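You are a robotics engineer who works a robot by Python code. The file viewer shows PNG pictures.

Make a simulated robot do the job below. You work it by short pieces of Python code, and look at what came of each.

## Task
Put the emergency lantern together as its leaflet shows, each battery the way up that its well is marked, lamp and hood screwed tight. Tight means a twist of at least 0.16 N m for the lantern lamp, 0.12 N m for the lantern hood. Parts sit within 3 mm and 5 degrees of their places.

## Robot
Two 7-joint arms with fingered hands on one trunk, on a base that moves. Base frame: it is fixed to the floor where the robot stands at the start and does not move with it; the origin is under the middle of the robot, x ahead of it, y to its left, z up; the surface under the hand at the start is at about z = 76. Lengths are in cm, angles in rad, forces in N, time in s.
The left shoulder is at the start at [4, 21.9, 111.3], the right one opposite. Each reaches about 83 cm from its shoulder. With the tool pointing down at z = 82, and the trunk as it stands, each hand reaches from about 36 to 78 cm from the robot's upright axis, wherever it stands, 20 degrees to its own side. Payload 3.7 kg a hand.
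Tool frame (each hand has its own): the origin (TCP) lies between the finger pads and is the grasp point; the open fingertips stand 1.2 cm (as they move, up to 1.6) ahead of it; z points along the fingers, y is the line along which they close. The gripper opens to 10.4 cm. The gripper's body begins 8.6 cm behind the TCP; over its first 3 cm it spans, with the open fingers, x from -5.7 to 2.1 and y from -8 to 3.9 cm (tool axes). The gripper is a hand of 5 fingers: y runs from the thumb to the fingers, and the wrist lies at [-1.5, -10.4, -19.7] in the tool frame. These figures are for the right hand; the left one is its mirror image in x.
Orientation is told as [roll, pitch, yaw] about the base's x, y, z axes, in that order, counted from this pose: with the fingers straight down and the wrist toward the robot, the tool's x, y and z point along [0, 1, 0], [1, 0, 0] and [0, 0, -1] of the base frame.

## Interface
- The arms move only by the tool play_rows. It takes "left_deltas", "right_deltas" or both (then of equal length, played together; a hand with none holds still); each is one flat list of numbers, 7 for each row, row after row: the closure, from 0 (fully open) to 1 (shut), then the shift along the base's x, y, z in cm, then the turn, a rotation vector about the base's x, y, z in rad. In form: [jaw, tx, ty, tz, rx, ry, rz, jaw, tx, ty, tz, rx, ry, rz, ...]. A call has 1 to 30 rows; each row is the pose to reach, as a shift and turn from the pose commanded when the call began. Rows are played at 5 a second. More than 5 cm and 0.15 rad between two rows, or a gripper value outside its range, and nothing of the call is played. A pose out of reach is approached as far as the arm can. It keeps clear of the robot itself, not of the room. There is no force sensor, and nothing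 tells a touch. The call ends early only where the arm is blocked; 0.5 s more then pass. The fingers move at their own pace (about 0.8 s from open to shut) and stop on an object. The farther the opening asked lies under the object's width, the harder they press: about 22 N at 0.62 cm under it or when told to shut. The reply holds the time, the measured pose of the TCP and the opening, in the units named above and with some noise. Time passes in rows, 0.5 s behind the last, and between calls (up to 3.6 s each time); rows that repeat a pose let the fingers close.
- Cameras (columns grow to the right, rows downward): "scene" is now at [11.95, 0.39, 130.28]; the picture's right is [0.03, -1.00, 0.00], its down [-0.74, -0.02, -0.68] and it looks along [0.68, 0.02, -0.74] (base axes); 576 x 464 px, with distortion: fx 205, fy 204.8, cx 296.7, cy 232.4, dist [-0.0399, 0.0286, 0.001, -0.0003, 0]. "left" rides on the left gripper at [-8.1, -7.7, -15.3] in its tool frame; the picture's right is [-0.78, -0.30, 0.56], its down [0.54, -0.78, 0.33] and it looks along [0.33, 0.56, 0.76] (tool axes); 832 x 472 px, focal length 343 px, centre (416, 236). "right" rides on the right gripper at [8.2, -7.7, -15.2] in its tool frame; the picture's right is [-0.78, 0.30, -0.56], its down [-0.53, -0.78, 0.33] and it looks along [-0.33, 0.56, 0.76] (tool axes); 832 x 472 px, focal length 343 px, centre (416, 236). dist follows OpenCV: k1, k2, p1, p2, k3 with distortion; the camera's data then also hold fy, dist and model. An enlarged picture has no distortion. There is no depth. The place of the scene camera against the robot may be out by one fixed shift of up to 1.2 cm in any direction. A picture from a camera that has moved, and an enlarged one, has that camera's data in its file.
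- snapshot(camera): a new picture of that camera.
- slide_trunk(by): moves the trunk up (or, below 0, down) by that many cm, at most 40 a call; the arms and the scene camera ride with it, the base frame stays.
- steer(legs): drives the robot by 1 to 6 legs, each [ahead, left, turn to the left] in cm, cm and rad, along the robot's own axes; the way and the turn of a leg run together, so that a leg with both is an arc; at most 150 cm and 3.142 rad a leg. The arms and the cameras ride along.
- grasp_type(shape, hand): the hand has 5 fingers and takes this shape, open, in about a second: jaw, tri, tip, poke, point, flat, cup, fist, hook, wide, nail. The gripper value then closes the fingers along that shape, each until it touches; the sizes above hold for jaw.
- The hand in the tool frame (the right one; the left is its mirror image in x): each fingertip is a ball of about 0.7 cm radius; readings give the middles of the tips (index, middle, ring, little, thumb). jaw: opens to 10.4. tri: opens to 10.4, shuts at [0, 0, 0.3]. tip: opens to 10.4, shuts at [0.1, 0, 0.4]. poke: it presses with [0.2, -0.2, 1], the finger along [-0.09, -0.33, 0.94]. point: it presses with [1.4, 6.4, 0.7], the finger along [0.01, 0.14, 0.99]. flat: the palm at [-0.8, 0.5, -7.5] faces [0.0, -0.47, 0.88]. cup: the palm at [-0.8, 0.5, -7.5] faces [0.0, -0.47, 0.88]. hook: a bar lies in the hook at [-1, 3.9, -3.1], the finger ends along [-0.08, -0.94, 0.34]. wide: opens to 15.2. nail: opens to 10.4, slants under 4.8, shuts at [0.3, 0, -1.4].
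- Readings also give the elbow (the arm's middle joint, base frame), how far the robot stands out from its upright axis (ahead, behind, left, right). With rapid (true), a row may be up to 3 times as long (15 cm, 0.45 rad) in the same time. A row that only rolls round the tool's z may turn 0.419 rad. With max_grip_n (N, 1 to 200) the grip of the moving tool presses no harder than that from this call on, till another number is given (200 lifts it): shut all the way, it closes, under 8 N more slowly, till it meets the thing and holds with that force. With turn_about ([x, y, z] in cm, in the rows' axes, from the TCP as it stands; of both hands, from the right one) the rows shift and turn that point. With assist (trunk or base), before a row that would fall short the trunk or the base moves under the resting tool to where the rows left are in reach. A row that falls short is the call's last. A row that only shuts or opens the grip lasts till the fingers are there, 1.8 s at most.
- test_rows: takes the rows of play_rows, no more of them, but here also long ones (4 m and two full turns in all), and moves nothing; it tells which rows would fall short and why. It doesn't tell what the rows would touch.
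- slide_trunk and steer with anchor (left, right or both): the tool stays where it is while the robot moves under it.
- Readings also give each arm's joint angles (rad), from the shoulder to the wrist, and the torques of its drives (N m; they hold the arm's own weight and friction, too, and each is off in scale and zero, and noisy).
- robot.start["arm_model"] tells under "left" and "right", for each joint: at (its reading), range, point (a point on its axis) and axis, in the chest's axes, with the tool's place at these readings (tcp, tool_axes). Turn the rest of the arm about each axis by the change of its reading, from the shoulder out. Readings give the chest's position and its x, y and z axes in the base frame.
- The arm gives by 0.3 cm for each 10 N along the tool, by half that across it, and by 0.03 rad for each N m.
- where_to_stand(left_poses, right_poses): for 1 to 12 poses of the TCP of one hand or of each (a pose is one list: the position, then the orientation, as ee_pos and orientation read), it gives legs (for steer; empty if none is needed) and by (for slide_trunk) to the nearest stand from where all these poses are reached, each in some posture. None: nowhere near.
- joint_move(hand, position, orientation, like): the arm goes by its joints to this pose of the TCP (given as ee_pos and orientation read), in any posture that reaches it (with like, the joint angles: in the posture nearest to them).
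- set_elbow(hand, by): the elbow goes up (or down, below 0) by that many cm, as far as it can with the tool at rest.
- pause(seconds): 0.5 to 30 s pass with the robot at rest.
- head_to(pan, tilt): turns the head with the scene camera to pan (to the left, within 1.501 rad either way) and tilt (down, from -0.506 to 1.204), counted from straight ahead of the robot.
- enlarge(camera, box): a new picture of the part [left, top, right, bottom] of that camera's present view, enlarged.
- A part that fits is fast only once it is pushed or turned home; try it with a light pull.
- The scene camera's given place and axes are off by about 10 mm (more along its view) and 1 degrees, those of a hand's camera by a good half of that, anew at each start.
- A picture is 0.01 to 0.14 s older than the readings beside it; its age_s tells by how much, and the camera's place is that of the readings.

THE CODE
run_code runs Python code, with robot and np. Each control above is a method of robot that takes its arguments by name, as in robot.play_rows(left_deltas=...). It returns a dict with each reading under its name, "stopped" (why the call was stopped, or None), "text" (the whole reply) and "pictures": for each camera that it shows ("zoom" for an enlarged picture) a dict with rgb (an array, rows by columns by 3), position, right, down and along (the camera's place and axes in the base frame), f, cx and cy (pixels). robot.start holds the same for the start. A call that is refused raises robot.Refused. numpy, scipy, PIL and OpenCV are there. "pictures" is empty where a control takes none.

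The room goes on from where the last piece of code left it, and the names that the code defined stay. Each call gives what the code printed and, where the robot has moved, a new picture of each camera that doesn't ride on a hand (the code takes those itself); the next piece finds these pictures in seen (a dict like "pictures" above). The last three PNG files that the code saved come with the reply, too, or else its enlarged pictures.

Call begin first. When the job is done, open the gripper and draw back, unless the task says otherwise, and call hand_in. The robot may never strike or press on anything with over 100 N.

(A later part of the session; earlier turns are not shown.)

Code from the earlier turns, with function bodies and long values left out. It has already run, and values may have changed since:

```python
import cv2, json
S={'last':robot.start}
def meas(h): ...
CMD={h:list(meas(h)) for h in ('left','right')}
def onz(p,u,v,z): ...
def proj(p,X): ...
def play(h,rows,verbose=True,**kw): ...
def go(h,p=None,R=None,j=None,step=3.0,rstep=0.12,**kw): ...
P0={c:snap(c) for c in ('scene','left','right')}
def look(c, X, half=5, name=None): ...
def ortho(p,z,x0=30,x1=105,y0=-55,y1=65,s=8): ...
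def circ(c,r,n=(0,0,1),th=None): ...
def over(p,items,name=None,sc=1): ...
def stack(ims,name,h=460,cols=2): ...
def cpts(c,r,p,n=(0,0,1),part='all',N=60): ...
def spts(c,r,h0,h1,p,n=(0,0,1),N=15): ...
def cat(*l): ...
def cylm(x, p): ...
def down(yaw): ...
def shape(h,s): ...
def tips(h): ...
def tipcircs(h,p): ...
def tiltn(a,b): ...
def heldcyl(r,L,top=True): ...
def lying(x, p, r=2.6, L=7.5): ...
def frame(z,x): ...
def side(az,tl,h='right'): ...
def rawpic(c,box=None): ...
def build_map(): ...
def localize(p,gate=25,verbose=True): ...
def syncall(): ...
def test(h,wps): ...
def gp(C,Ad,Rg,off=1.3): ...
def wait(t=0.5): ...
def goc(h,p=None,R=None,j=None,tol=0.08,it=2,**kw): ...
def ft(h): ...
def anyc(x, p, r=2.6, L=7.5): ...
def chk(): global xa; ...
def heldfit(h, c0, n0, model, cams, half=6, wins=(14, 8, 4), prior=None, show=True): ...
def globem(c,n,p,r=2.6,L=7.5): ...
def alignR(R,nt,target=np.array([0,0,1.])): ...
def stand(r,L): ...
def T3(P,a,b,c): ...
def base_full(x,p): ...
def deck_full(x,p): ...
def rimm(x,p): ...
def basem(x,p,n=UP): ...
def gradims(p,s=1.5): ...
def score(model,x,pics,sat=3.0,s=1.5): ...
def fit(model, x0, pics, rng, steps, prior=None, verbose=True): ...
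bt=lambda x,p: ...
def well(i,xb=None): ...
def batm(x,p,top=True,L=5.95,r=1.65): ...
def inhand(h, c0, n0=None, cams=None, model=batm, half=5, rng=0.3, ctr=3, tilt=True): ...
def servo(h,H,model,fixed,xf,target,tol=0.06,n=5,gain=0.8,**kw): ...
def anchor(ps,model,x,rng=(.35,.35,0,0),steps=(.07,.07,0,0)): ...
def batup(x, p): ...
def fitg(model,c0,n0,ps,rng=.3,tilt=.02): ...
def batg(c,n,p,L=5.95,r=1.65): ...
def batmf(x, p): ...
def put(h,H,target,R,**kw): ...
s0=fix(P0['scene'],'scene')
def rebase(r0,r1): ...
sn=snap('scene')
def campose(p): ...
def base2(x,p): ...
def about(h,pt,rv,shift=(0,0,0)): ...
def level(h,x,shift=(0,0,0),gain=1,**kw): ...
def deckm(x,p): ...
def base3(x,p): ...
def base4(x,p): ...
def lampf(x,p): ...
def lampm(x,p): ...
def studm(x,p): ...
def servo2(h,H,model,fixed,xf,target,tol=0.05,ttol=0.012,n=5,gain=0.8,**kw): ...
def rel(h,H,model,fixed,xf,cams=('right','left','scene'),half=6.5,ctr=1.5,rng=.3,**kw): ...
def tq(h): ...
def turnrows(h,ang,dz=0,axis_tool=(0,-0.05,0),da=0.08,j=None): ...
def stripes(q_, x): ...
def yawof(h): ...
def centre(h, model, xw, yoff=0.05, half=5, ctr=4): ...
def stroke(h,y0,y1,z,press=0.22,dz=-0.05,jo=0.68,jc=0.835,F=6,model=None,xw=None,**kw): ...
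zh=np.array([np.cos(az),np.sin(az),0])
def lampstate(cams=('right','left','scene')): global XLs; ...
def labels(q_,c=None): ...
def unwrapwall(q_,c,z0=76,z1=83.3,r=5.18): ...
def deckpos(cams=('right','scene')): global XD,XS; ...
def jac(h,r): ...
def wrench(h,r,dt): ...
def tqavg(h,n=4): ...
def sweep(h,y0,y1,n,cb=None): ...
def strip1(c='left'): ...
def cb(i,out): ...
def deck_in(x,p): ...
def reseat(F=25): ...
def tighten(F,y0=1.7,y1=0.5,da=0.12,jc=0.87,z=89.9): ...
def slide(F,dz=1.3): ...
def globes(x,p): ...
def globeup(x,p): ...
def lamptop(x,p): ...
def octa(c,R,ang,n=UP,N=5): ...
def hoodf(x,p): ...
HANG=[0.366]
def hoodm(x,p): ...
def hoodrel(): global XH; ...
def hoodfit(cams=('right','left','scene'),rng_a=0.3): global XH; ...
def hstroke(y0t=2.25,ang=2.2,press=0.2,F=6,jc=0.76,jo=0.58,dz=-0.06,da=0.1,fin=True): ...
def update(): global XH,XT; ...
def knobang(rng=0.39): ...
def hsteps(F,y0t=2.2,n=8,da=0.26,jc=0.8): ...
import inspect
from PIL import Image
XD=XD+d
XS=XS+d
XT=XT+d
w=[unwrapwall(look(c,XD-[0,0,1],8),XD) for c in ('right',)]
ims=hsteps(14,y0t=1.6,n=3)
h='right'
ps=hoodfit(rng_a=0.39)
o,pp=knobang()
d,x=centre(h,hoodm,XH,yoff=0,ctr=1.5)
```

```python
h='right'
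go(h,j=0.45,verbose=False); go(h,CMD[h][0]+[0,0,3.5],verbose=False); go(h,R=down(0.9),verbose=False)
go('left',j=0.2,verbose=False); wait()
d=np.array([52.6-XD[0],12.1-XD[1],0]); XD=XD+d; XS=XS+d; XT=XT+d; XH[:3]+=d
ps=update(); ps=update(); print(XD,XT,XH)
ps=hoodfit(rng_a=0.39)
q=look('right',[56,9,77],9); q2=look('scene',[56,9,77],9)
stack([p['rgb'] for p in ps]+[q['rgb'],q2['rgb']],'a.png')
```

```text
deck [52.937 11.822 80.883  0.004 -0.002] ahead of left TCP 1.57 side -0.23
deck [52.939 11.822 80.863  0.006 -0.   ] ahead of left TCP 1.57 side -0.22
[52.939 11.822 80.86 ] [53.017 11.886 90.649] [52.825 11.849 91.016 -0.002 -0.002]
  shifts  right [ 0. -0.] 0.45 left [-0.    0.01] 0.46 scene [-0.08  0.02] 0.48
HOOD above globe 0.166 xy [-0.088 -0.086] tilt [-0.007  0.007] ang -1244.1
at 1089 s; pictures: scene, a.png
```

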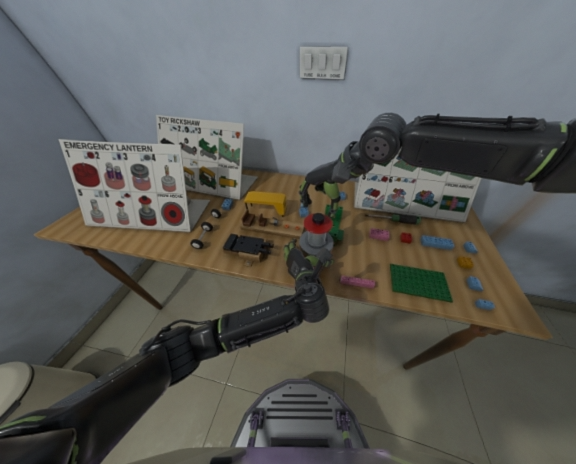

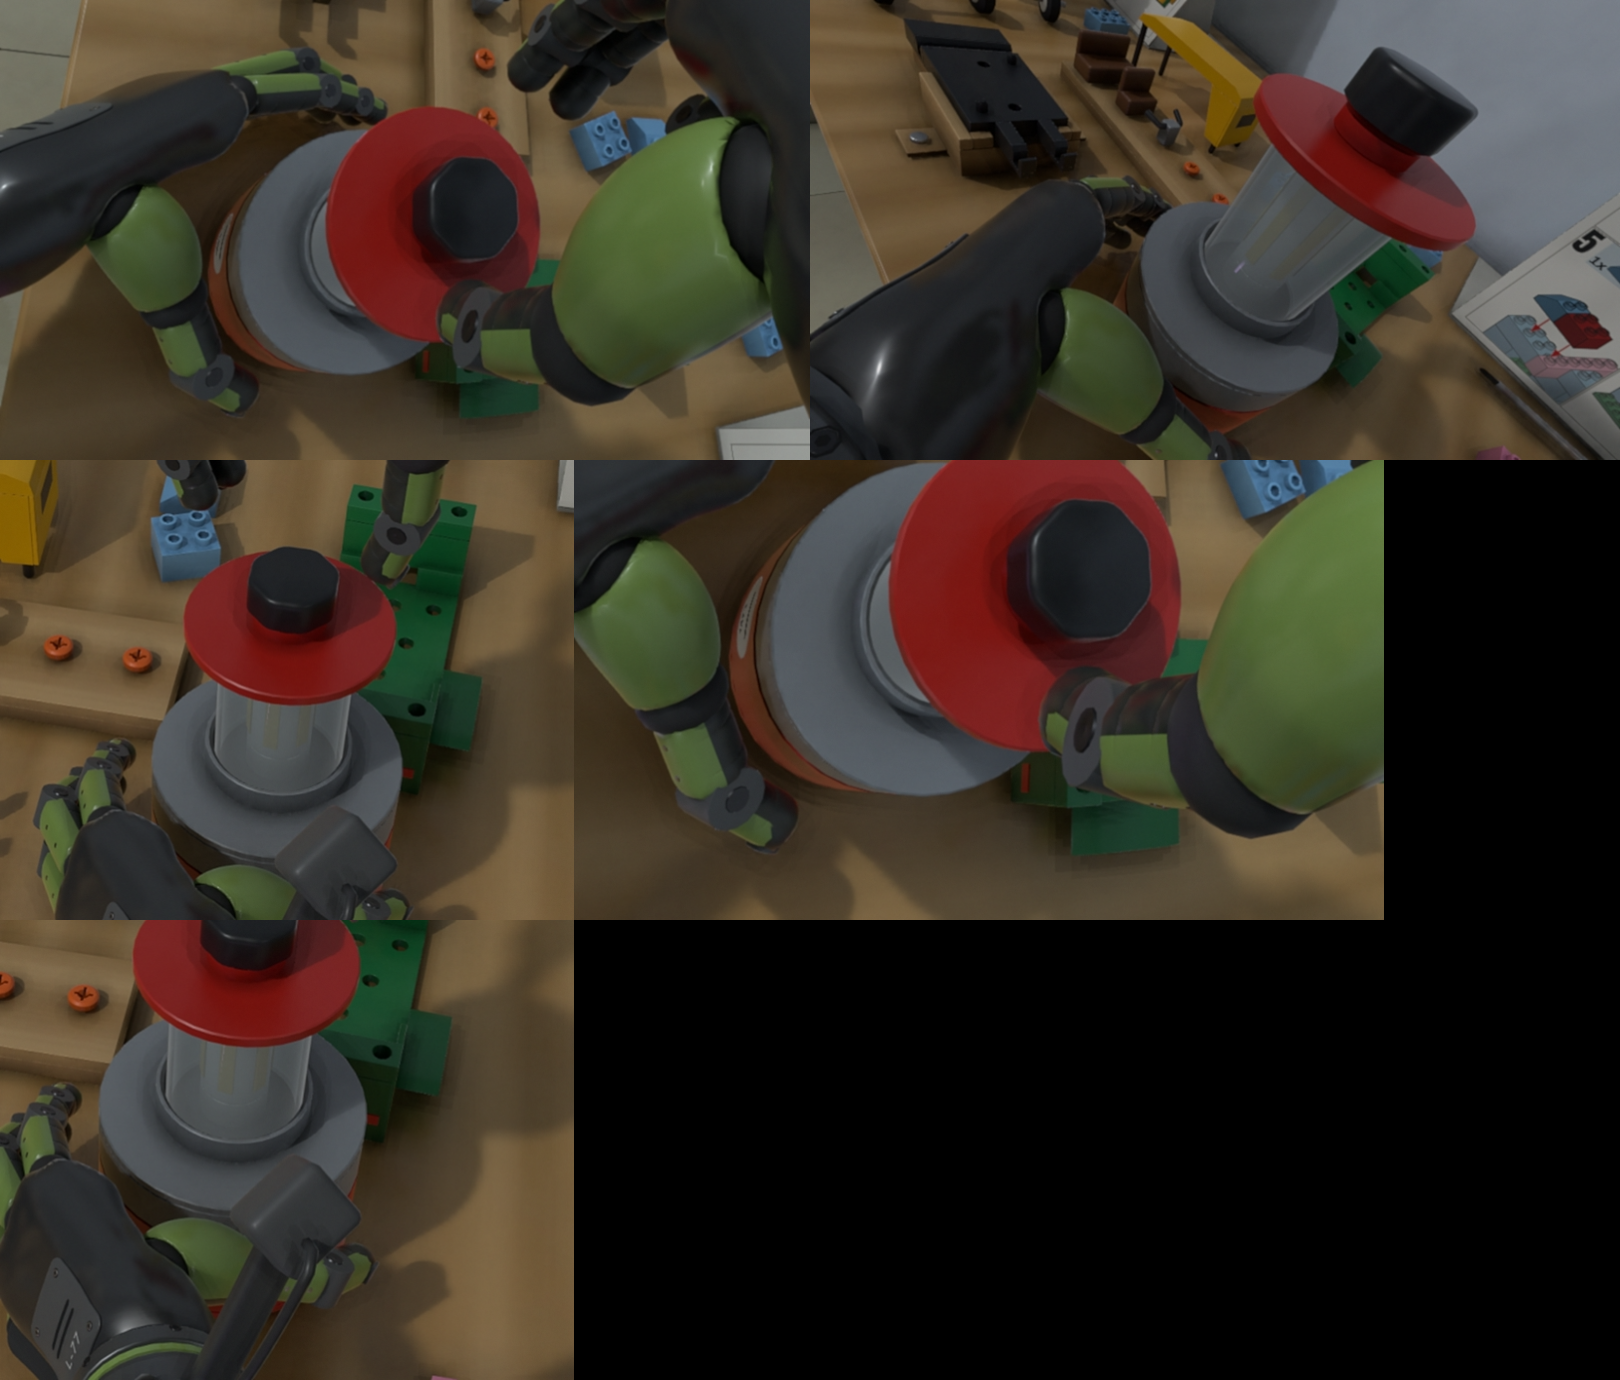

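```python
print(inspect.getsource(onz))
s=464/460
print(q2['rgb'].shape,q['rgb'].shape)
print('green corner',onz(q2,(383*s,221*s),76.0))
print('plank corner',onz(q2,(112*s,160*s),76.0))
s=472/460
print('green corner R',onz(q,((1012-574)*s,(800-460)*s),76.0))
print(XD)
```

```text
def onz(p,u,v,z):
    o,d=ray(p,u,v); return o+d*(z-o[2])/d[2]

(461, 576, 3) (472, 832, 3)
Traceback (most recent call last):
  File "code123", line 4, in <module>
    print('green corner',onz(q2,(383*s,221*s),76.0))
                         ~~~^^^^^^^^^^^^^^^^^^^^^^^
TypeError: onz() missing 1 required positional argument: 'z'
at 1089 s; pictures: none, as the robot has not moved
```

```python
a=onz(q2,383,221,76.0); b=onz(q2,112,160,76.0); s=472/460; c=onz(q,(1012-574)*s,(800-460)*s,76.0)
print(a,b,c,XD)
for x in (a,b,c): print(np.linalg.norm((x-XD)[:2])-5.2)
print(np.array(S['last']['left_fingertips']), meas('left'))
```

```text
[57.122  4.668 76.   ] [60.687 16.475 76.   ] [56.896  4.617 76.   ] [52.939 11.822 80.86 ]
3.0866279571478197
3.837505749435139
3.020172972274957
[[-0.62  6.8  -0.28]
 [ 1.07  6.82 -0.06]
 [ 2.91  6.85 -0.44]
 [ 4.34  6.34 -2.36]
 [-0.03 -6.84 -0.3 ]] (array([51.77, 12.89, 79.65]), array([[-0.415,  0.564,  0.714],
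       [ 0.281,  0.825, -0.489],
       [-0.865, -0.002, -0.501]]))
at 1089 s; pictures: none, as the robot has not moved
```

```python
def orth(p,z=76.0,x0=42,x1=76,y0=-6,y1=30,s=18):
    im=np.ascontiguousarray(ortho(p,z,x0,x1,y0,y1,s))
    cv2.circle(im,(int((y1-XD[1])*s),int((x1-XD[0])*s)),int(5.2*s),(255,255,0),1)
    for x in range(45,76,5): cv2.putText(im,str(x),(2,int((x1-x)*s)),0,.45,(255,255,255),1); cv2.line(im,(0,int((x1-x)*s)),(im.shape[1],int((x1-x)*s)),(90,90,90),1)
    for y in range(-5,30,5): cv2.putText(im,str(y),(int((y1-y)*s),12),0,.45,(255,255,255),1); cv2.line(im,(int((y1-y)*s),0),(int((y1-y)*s),im.shape[0]),(90,90,90),1)
    return im
ims=[orth(P0['scene']),orth(look('scene',[60,11,76],18))]
for k in ['zs','zs2','zs3','zs4','s0','sn']:
    p=globals()[k]; uv=proj(p,np.array([58,9,76.]))[0]; print(k,p['position'],uv,p['rgb'].shape)
ims+= [orth(s0),orth(sn)]
stack(ims,'a.png',h=600,cols=2)
```

```text
zs [ 12.023   0.19  129.374] [212.913 757.522] (461, 576, 3)
zs2 [ 12.023   0.19  129.374] [301.534 285.763] (461, 576, 3)
zs3 [ 12.023   0.19  129.374] [-119.568  156.072] (461, 576, 3)
zs4 [ 12.023   0.19  129.374] [630.971 335.925] (461, 576, 3)
s0 [ 12.019   0.177 129.493] [273.692 240.966] (464, 576, 3)
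sn [ 30.248  15.997 129.823] [324.035 290.16 ] (464, 576, 3)
at 1089 s; pictures: a.png
```

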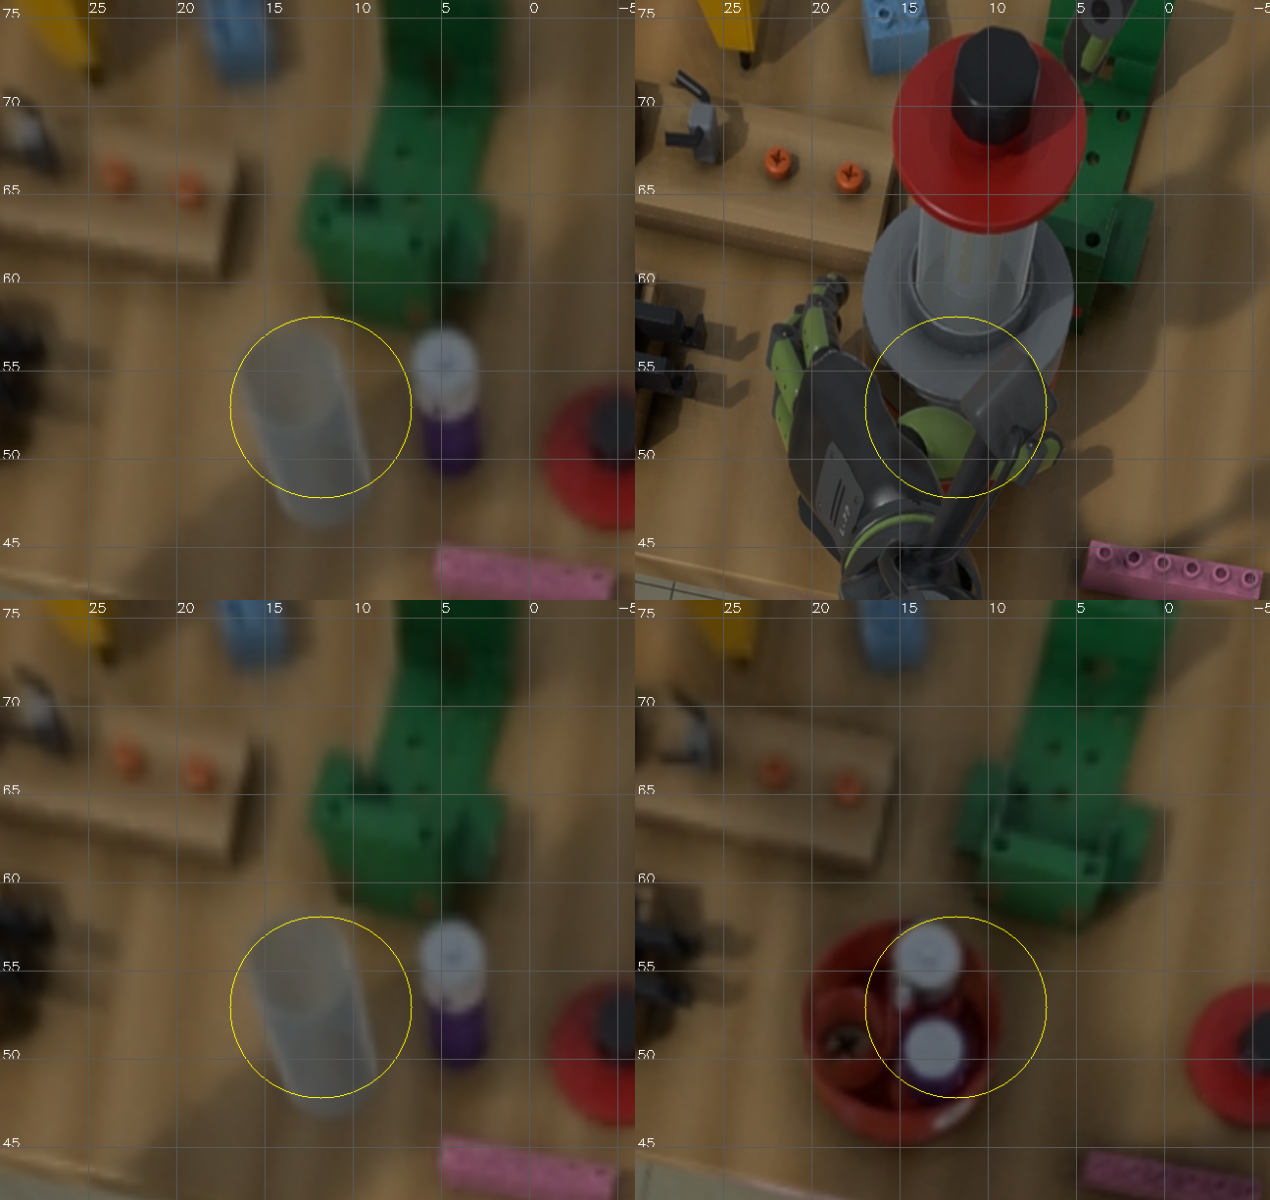

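```python
go('left',j=0.12,verbose=False)
go('left',CMD['left'][0]-4.5*zh,step=1.0,verbose=False)
h='right'
o,pp=knobang(); print([(np.degrees(a),s) for a,s in o]); HANG[0]=o[0][0]
fl=HANG[0]+np.pi/8; y0=fl+np.round((0.9-fl)/(np.pi/4))*np.pi/4; print('y0',y0)
go(h,[XH[0],XH[1],CMD[h][0][2]],down(y0),verbose=False); wait()
d,x=centre(h,hoodm,XH,yoff=0,ctr=1.5); go(h,CMD[h][0]+d,verbose=False)
go(h,[CMD[h][0][0],CMD[h][0][1],93.2],step=1.0,verbose=False); go(h,j=0.58,verbose=False); wait()
d,x=centre(h,hoodm,XH,yoff=0,ctr=1.5); go(h,CMD[h][0]+d,verbose=False); print(d,x)
go(h,j=0.8,max_grip_n=12,verbose=False); wait(1.0)
a0=look('left',XD-[0,0,1],7); b0=look('scene',XD+[0,0,4],10); t0=tqavg(h,3)
go(h,CMD[h][0]+[0,0,0.6],step=0.2); wait()
a1=look('left',XD-[0,0,1],7); b1=look('scene',XD+[0,0,4],10); t1=tqavg(h,3)
print(wrench(h,S['last'],t1-t0))
x=fit(deckm,[*XD,0,0],[look(c,XD+[0,0,1],8) for c in ('right','left','scene')],[.4,.4,.7,0,0],[.08,.08,.08,.01,.01],verbose=False); print(x)
stack([a0['rgb'],b0['rgb'],a1['rgb'],b1['rgb']],'a.png',cols=2)
```

```text
[(np.float64(-1249.1710568811031), np.float64(0.952953730344069)), (np.float64(-1250.9948199699463), np.float64(0.9532195416181755))]
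y0 0.5816997936346553
[ 0.364 -0.065  0.   ] [53.044 11.855 90.866]
right t 1101.7 pos [53.06 11.87 93.56] err [-0.033  0.013 -0.24 ] rerr [0.    0.001 0.   ] w 2.74
(array([-1.008, -0.227,  6.098,  0.027,  0.051, -0.013]), np.float64(0.0988623713290343))
[53.051 11.852 81.157  0.01   0.002]
at 1104 s; pictures: scene, a.png
```

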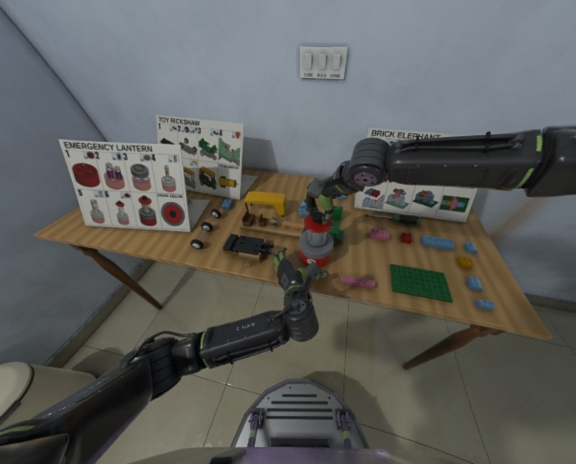

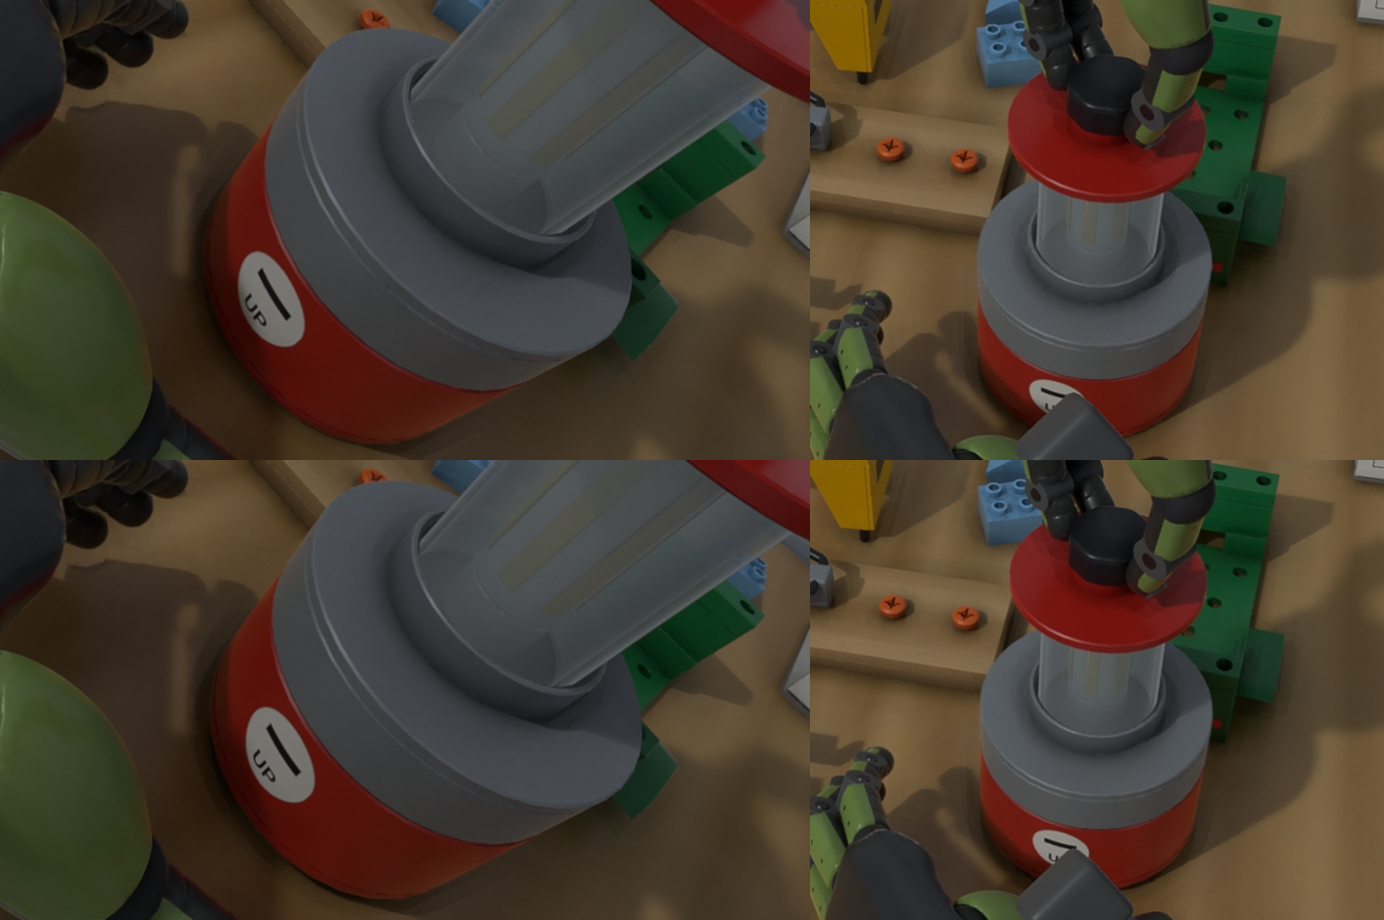

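```python
h='right'
d=-3.0*zh
go(h,CMD[h][0]+d,step=0.4,verbose=False); wait()
go(h,CMD[h][0]-[0,0,0.6],step=0.15); wait()
go(h,j=0.58,verbose=False); wait()
d=d+[0.1,0.03,0]; XD=XD+d; XS=XS+d; XT=XT+d; XH[:3]+=d
ps=update(); ps=update()
o,pp=knobang(); print([(np.degrees(a),s) for a,s in o]); HANG[0]=o[0][0]
stack([p['rgb'] for p in ps],'a.png')
```

```text
right t 1108.9 pos [50.53 13.66 93.2 ] err [-0.087  0.109  0.   ] rerr [ 0.001 -0.001 -0.001] w 2.74
deck [50.564 13.434 80.91   0.008  0.006] ahead of left TCP 3.11 side -0.33
deck [50.565 13.437 80.915  0.008  0.006] ahead of left TCP 3.11 side -0.33
[(np.float64(-1248.9622394237033), np.float64(0.9449955347866177)), (np.float64(-1254.5059987140469), np.float64(0.759177570388876))]
at 1111 s; pictures: scene, a.png
```

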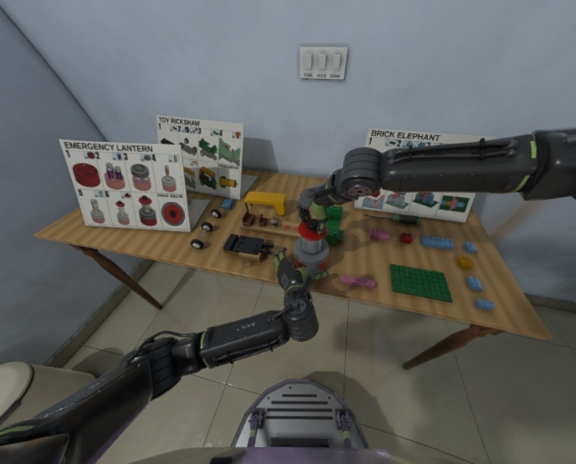

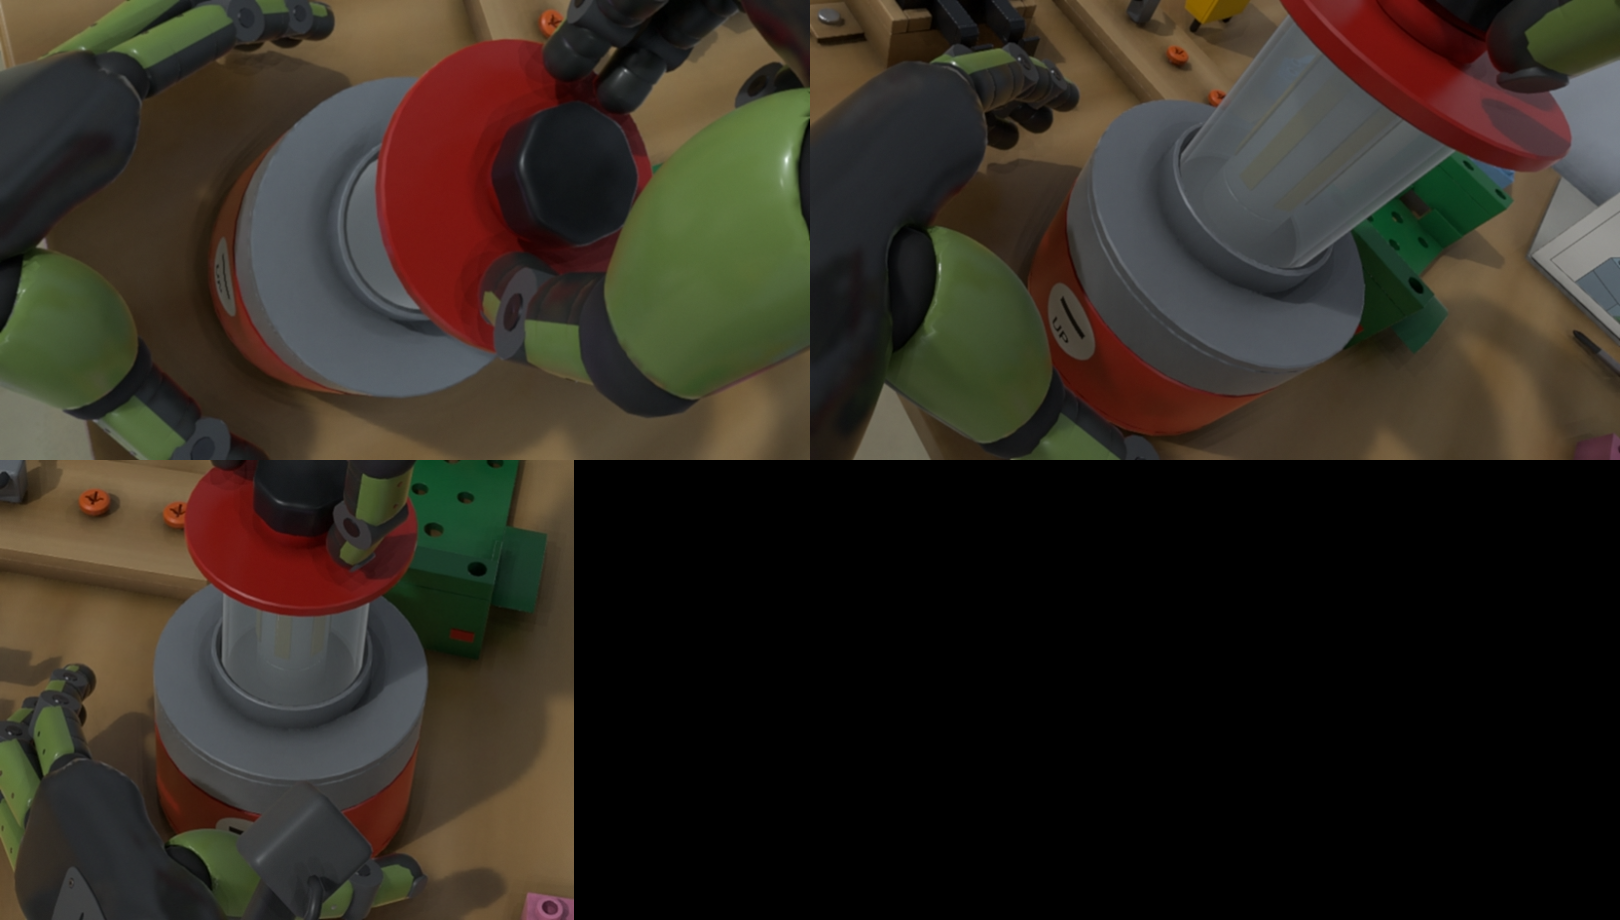

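```python
h='right'
go(h,j=0.45,verbose=False); go(h,CMD[h][0]+[0,0,3],verbose=False)
fl=HANG[0]+np.pi/8; y0=fl+np.round((1.3-fl)/(np.pi/4))*np.pi/4; print('y0',y0)
go(h,R=down(y0),verbose=False)
p,R=meas('left'); ahead=(XD-p)@zh; sd=(XD-p)@R[:,1]
go('left',CMD['left'][0]+(ahead+0.2)*zh+(sd+0.35)*CMD['left'][1][:,1],step=0.5,verbose=False)
go('left',j=0.45,max_grip_n=15,verbose=False); wait(2.0); print('left',S['last']['left_gripper_width'])
ps=update(); ps=update()
go(h,[XH[0],XH[1],CMD[h][0][2]],verbose=False); wait()
d,x=centre(h,hoodm,XH,yoff=0,ctr=1.5); go(h,CMD[h][0]+d,verbose=False)
go(h,[CMD[h][0][0],CMD[h][0][1],93.3],step=1.0,verbose=False); go(h,j=0.55,verbose=False); wait()
d,x=centre(h,hoodm,XH,yoff=0,ctr=1.5); go(h,CMD[h][0]+d,verbose=False); print(d,x)
def sw(n=4,da=0.12):
    out=[]
    for i in range(n):
        r=play(h,turnrows(h,-da,0,axis_tool=(0,0,0),da=0.04),verbose=False); out.append((r,np.array(r['right_joint torques']),tqavg(h,3)))
    return out
def back(n=4,da=0.12):
    play(h,turnrows(h,n*da+0.1,0,axis_tool=(0,0,0),da=0.1),verbose=False); play(h,turnrows(h,-0.1,0,axis_tool=(0,0,0),da=0.04),verbose=False); wait()
back(0); B1=sw(); back(); B2=sw(); back()
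for a,b in zip(B1,B2): print('baseline diff',wrench(h,a[0],a[2]-b[2]))
ps=update()
d,x=centre(h,hoodm,XH,yoff=0,ctr=1.5); print(d)
```

```text
y0 1.3707425091993777
left 12.12
deck [50.817 12.959 80.87   0.01  -0.002] ahead of left TCP 0.21 side -0.47
deck [50.859 12.916 80.844 -0.001  0.01 ] ahead of left TCP 0.27 side -0.48
[-0.13  -0.185  0.   ] [50.86  12.835 90.866]
baseline diff (array([-0.301,  0.342,  0.244, -0.045, -0.048,  0.005]), np.float64(0.10866012834745727))
baseline diff (array([-0.154,  0.065,  0.261, -0.021,  0.003, -0.023]), np.float64(0.10704462554578022))
baseline diff (array([-0.414, -0.051,  0.689, -0.015, -0.018,  0.018]), np.float64(0.1056813399607885))
baseline diff (array([-0.05 , -0.003,  0.167,  0.015, -0.017,  0.005]), np.float64(0.1045143454523182))
deck [50.946 12.699 80.898  0.003  0.   ] ahead of left TCP 0.41 side -0.6
[ 0.053 -0.362  0.   ]
at 1152 s; pictures: scene, 2467_zoom.png, 2469_zoom.png, 2471_zoom.png
```

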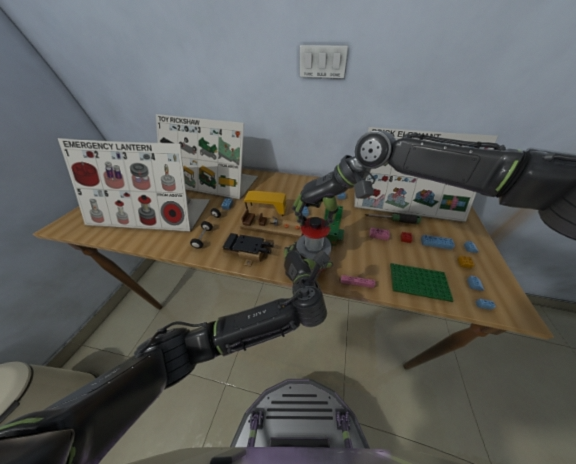

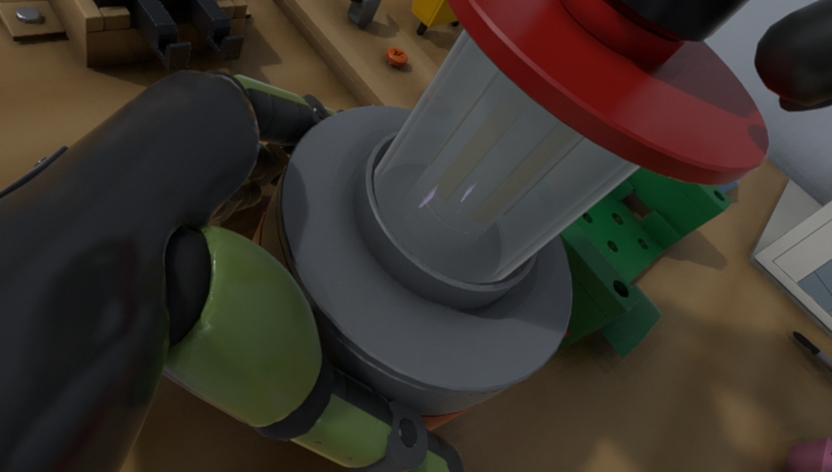

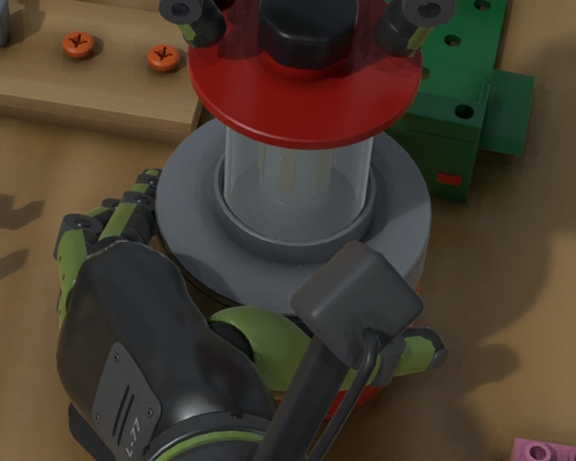

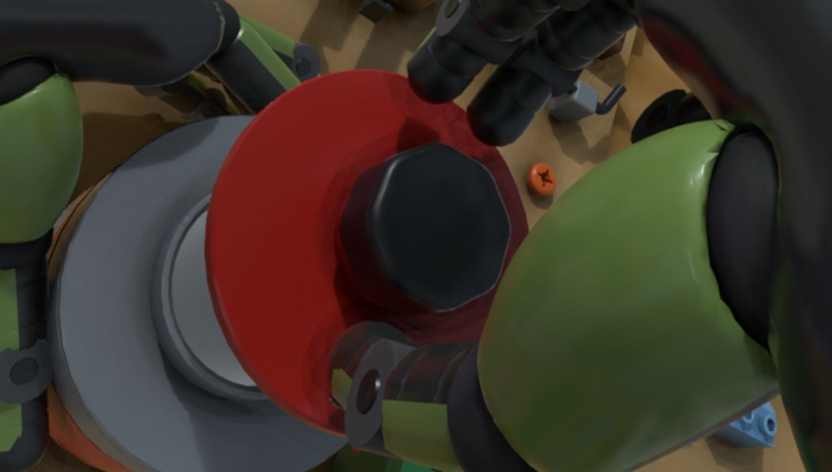

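```python
go(h,CMD[h][0]+d,verbose=False)
o,pp=knobang(); print([(np.degrees(a),s) for a,s in o]); ims=[pp[1]['rgb']]
go(h,j=0.82,max_grip_n=15,verbose=False); wait(0.8)
for i in range(4):
    L=sw(1)[0]; b=(B1[i][2]+B2[i][2])/2; bm=(B1[i][1]+B2[i][1])/2
    o,pp=knobang(); ims.append(pp[1]['rgb'])
    print(i,'static',wrench(h,L[0],L[2]-b)[0],'first',round(wrench(h,L[0],L[1]-bm)[0][5],3),'w',L[0]['right_gripper_width'],'knob',[(round(float(np.degrees(a)),1),round(float(s),2)) for a,s in o],'Lw',S['last']['left_gripper_width'])
go(h,j=0.55,verbose=False); wait()
o,pp=knobang(); print([(np.degrees(a),s) for a,s in o]); ims.append(pp[1]['rgb'])
stack(ims,'a.png',h=330,cols=3)
```

```text
[(np.float64(-1251.5997661210936), np.float64(0.9072841913551956)), (np.float64(-1244.4226081239478), np.float64(0.9212270464713854))]
0 static [-2.679 -0.665 -0.184 -0.001  0.033 -0.04 ] first 0.017 w 2.55 knob [(-1254.3, 0.82), (-1252.3, 0.86)] Lw 11.85
1 static [-3.374  0.643 -0.473 -0.01  -0.    -0.147] first -0.238 w 2.55 knob [(-1253.2, 0.83), (-1258.7, 0.81)] Lw 11.92
2 static [-3.857  1.349 -2.206  0.01  -0.01  -0.191] first -0.198 w 2.49 knob [(-1260.8, 0.82), (-1265.3, 0.82)] Lw 11.88
3 static [-3.973  0.598 -1.88  -0.001  0.011 -0.195] first -0.164 w 2.49 knob [(-1226.8, 0.82), (-1266.4, 0.76)] Lw 11.87
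[(np.float64(-1270.5436412569215), np.float64(0.8468275407792907)), (np.float64(-1265.887913754424), np.float64(0.8749110214443907))]
at 1167 s; pictures: scene, a.png
```

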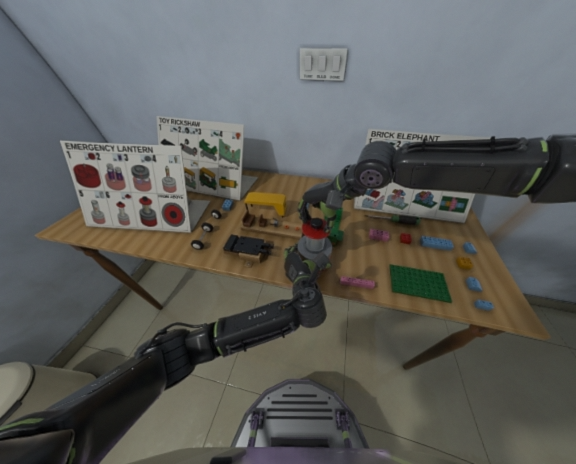

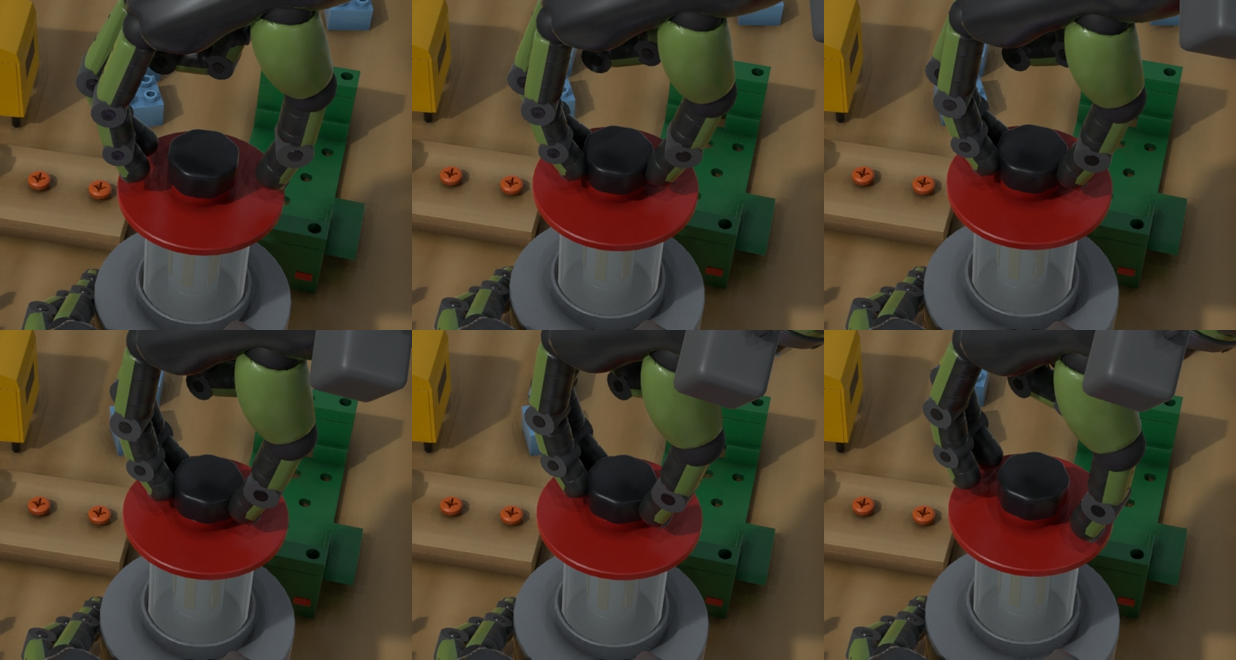

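```python
go(h,j=0.45,verbose=False); go(h,CMD[h][0]+[0,0,3.5],verbose=False); go(h,R=down(0.9),verbose=False)
go('left',j=0.12,verbose=False)
go('left',CMD['left'][0]-4.5*zh,step=1.0,verbose=False); wait()
ps=update(); ps=update()
o,pp=knobang(); print([(np.degrees(a),s) for a,s in o])
a2=look('left',XD-[0,0,1],7); b2=look('scene',XD+[0,0,4],10)
w=[unwrapwall(a0,np.array([52.94,11.82,80.86])),unwrapwall(a2,XD),unwrapwall(b0,np.array([52.94,11.82,80.86])),unwrapwall(b2,XD)]
Image.fromarray(np.vstack(w)).save('w.png')
stack([a0['rgb'],b0['rgb'],a2['rgb'],b2['rgb']],'a.png',cols=2)
```

```text
deck [51.486 12.455 80.919  0.003  0.002] ahead of left TCP 5.6 side -0.36
deck [51.47  12.45  80.938  0.003  0.002] ahead of left TCP 5.58 side -0.37
[(np.float64(-1272.7144537884712), np.float64(0.9344072918677204)), (np.float64(-1265.1453535962214), np.float64(0.9200464340580784))]
at 1173 s; pictures: scene, w.png, a.png
```

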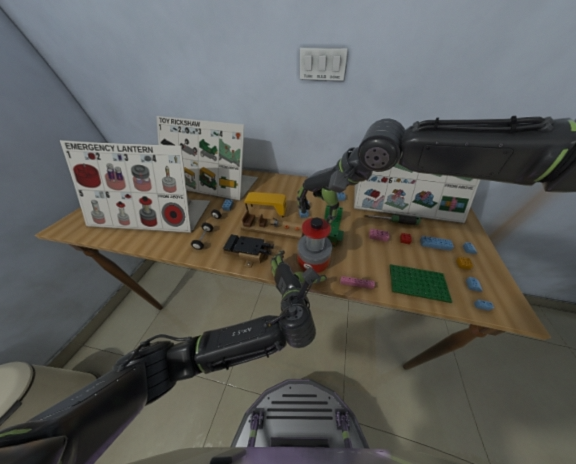

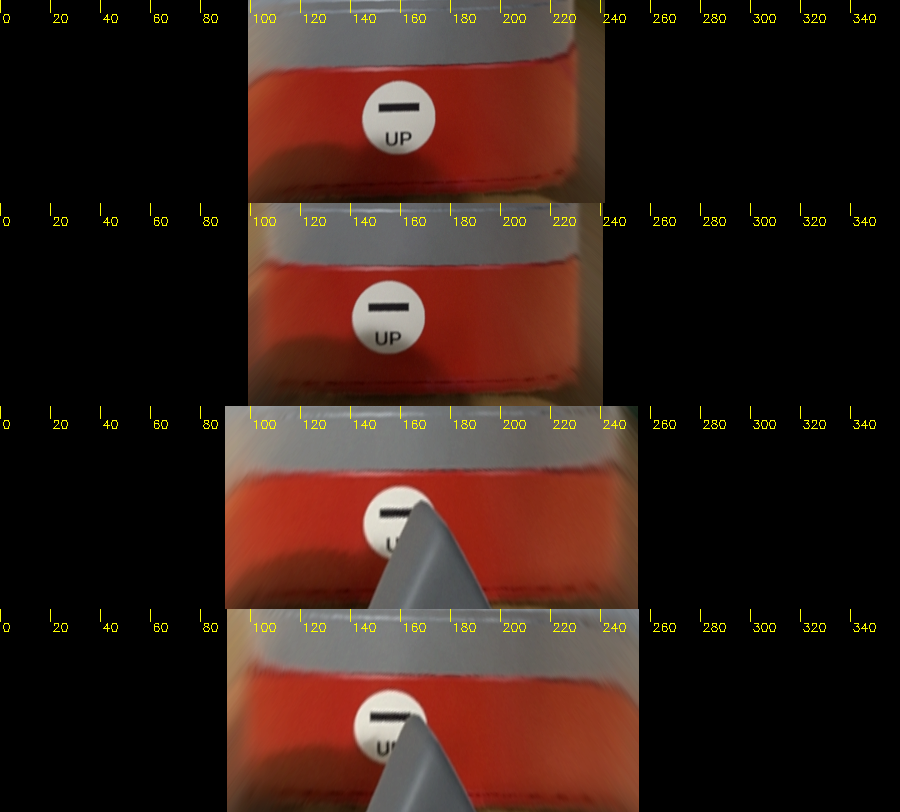

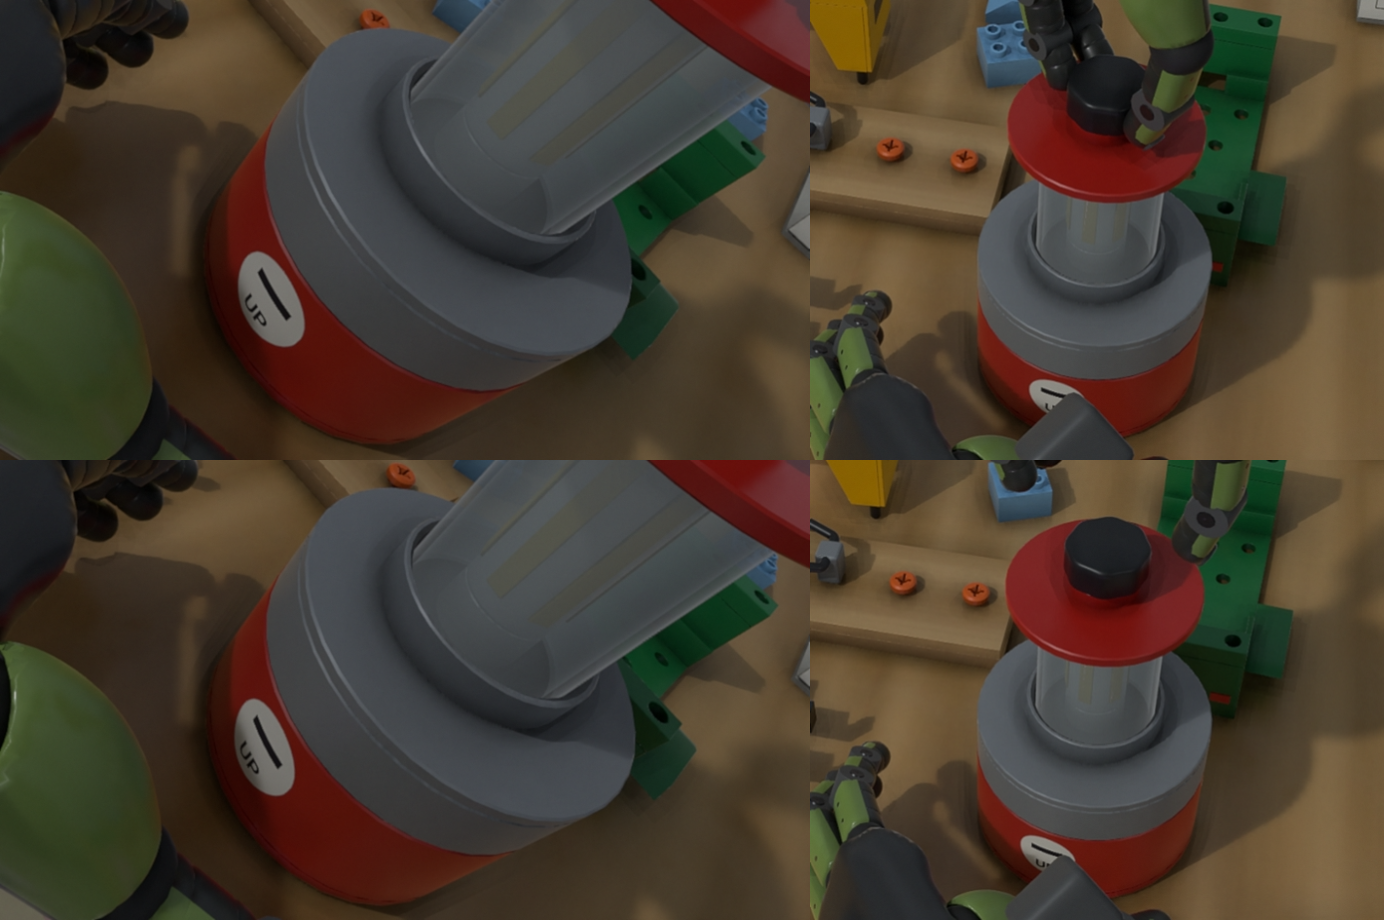

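```python
h='right'
HANG[0]=np.radians(-1269.5)
# carry the lantern 1.5 cm back first (room for the creep in the left hand)
fl=HANG[0]+np.pi/8; y0=fl+np.round((1.1-fl)/(np.pi/4))*np.pi/4; print('y0',y0)
go(h,[XH[0],XH[1],CMD[h][0][2]],down(y0),verbose=False); wait()
d,x=centre(h,hoodm,XH,yoff=0,ctr=1.5); go(h,CMD[h][0]+d,verbose=False)
go(h,[CMD[h][0][0],CMD[h][0][1],93.2],step=1.0,verbose=False); go(h,j=0.58,verbose=False); wait()
d,x=centre(h,hoodm,XH,yoff=0,ctr=1.5); go(h,CMD[h][0]+d,verbose=False); print(d,x)
go(h,j=0.8,max_grip_n=12,verbose=False); wait(1.0)
go(h,CMD[h][0]+[0,0,0.6],step=0.2,verbose=False); d=-1.6*zh
go(h,CMD[h][0]+d,step=0.4,verbose=False); wait(); go(h,CMD[h][0]-[0,0,0.6],step=0.15); wait()
go(h,j=0.52,verbose=False); go(h,CMD[h][0]+[0,0,0.1],verbose=False); wait()
XD=XD+d; XS=XS+d; XT=XT+d; XH[:3]+=d
ps=update(); ps=update()
o,pp=knobang(); print([(np.degrees(a),s) for a,s in o])
XD0=XD.copy(); a3=look('left',XD-[0,0,1],7); a3b=look('left',XD+[0,0,6],5)
back(0); B1=sw(5); back(5); B2=sw(5); back(5)
for a,b in zip(B1,B2): print('baseline diff',wrench(h,a[0],a[2]-b[2])[0][5])
stack([p['rgb'] for p in ps],'a.png')
```

```text
y0 1.0122909661567085
[0.249 0.179 0.   ] [51.559 12.479 90.866]
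right t 1185.1 pos [50.3  13.43 93.26] err [0.029 0.1   0.06 ] rerr [ 0.001  0.001 -0.005] w 2.7
deck [49.972 13.192 81.014  0.004 -0.012] ahead of left TCP 3.92 side -0.61
deck [49.977 13.184 81.009  0.003 -0.008] ahead of left TCP 3.93 side -0.62
[(np.float64(-1269.3777678547613), np.float64(0.9353011800907682)), (np.float64(-1272.230098783524), np.float64(0.8642306520992824))]
baseline diff -0.021484402254934778
baseline diff -0.012750663268009258
baseline diff -0.04825880537175978
baseline diff -0.019845743226232185
baseline diff -0.01525093515889912
at 1221 s; pictures: scene, a.png
```

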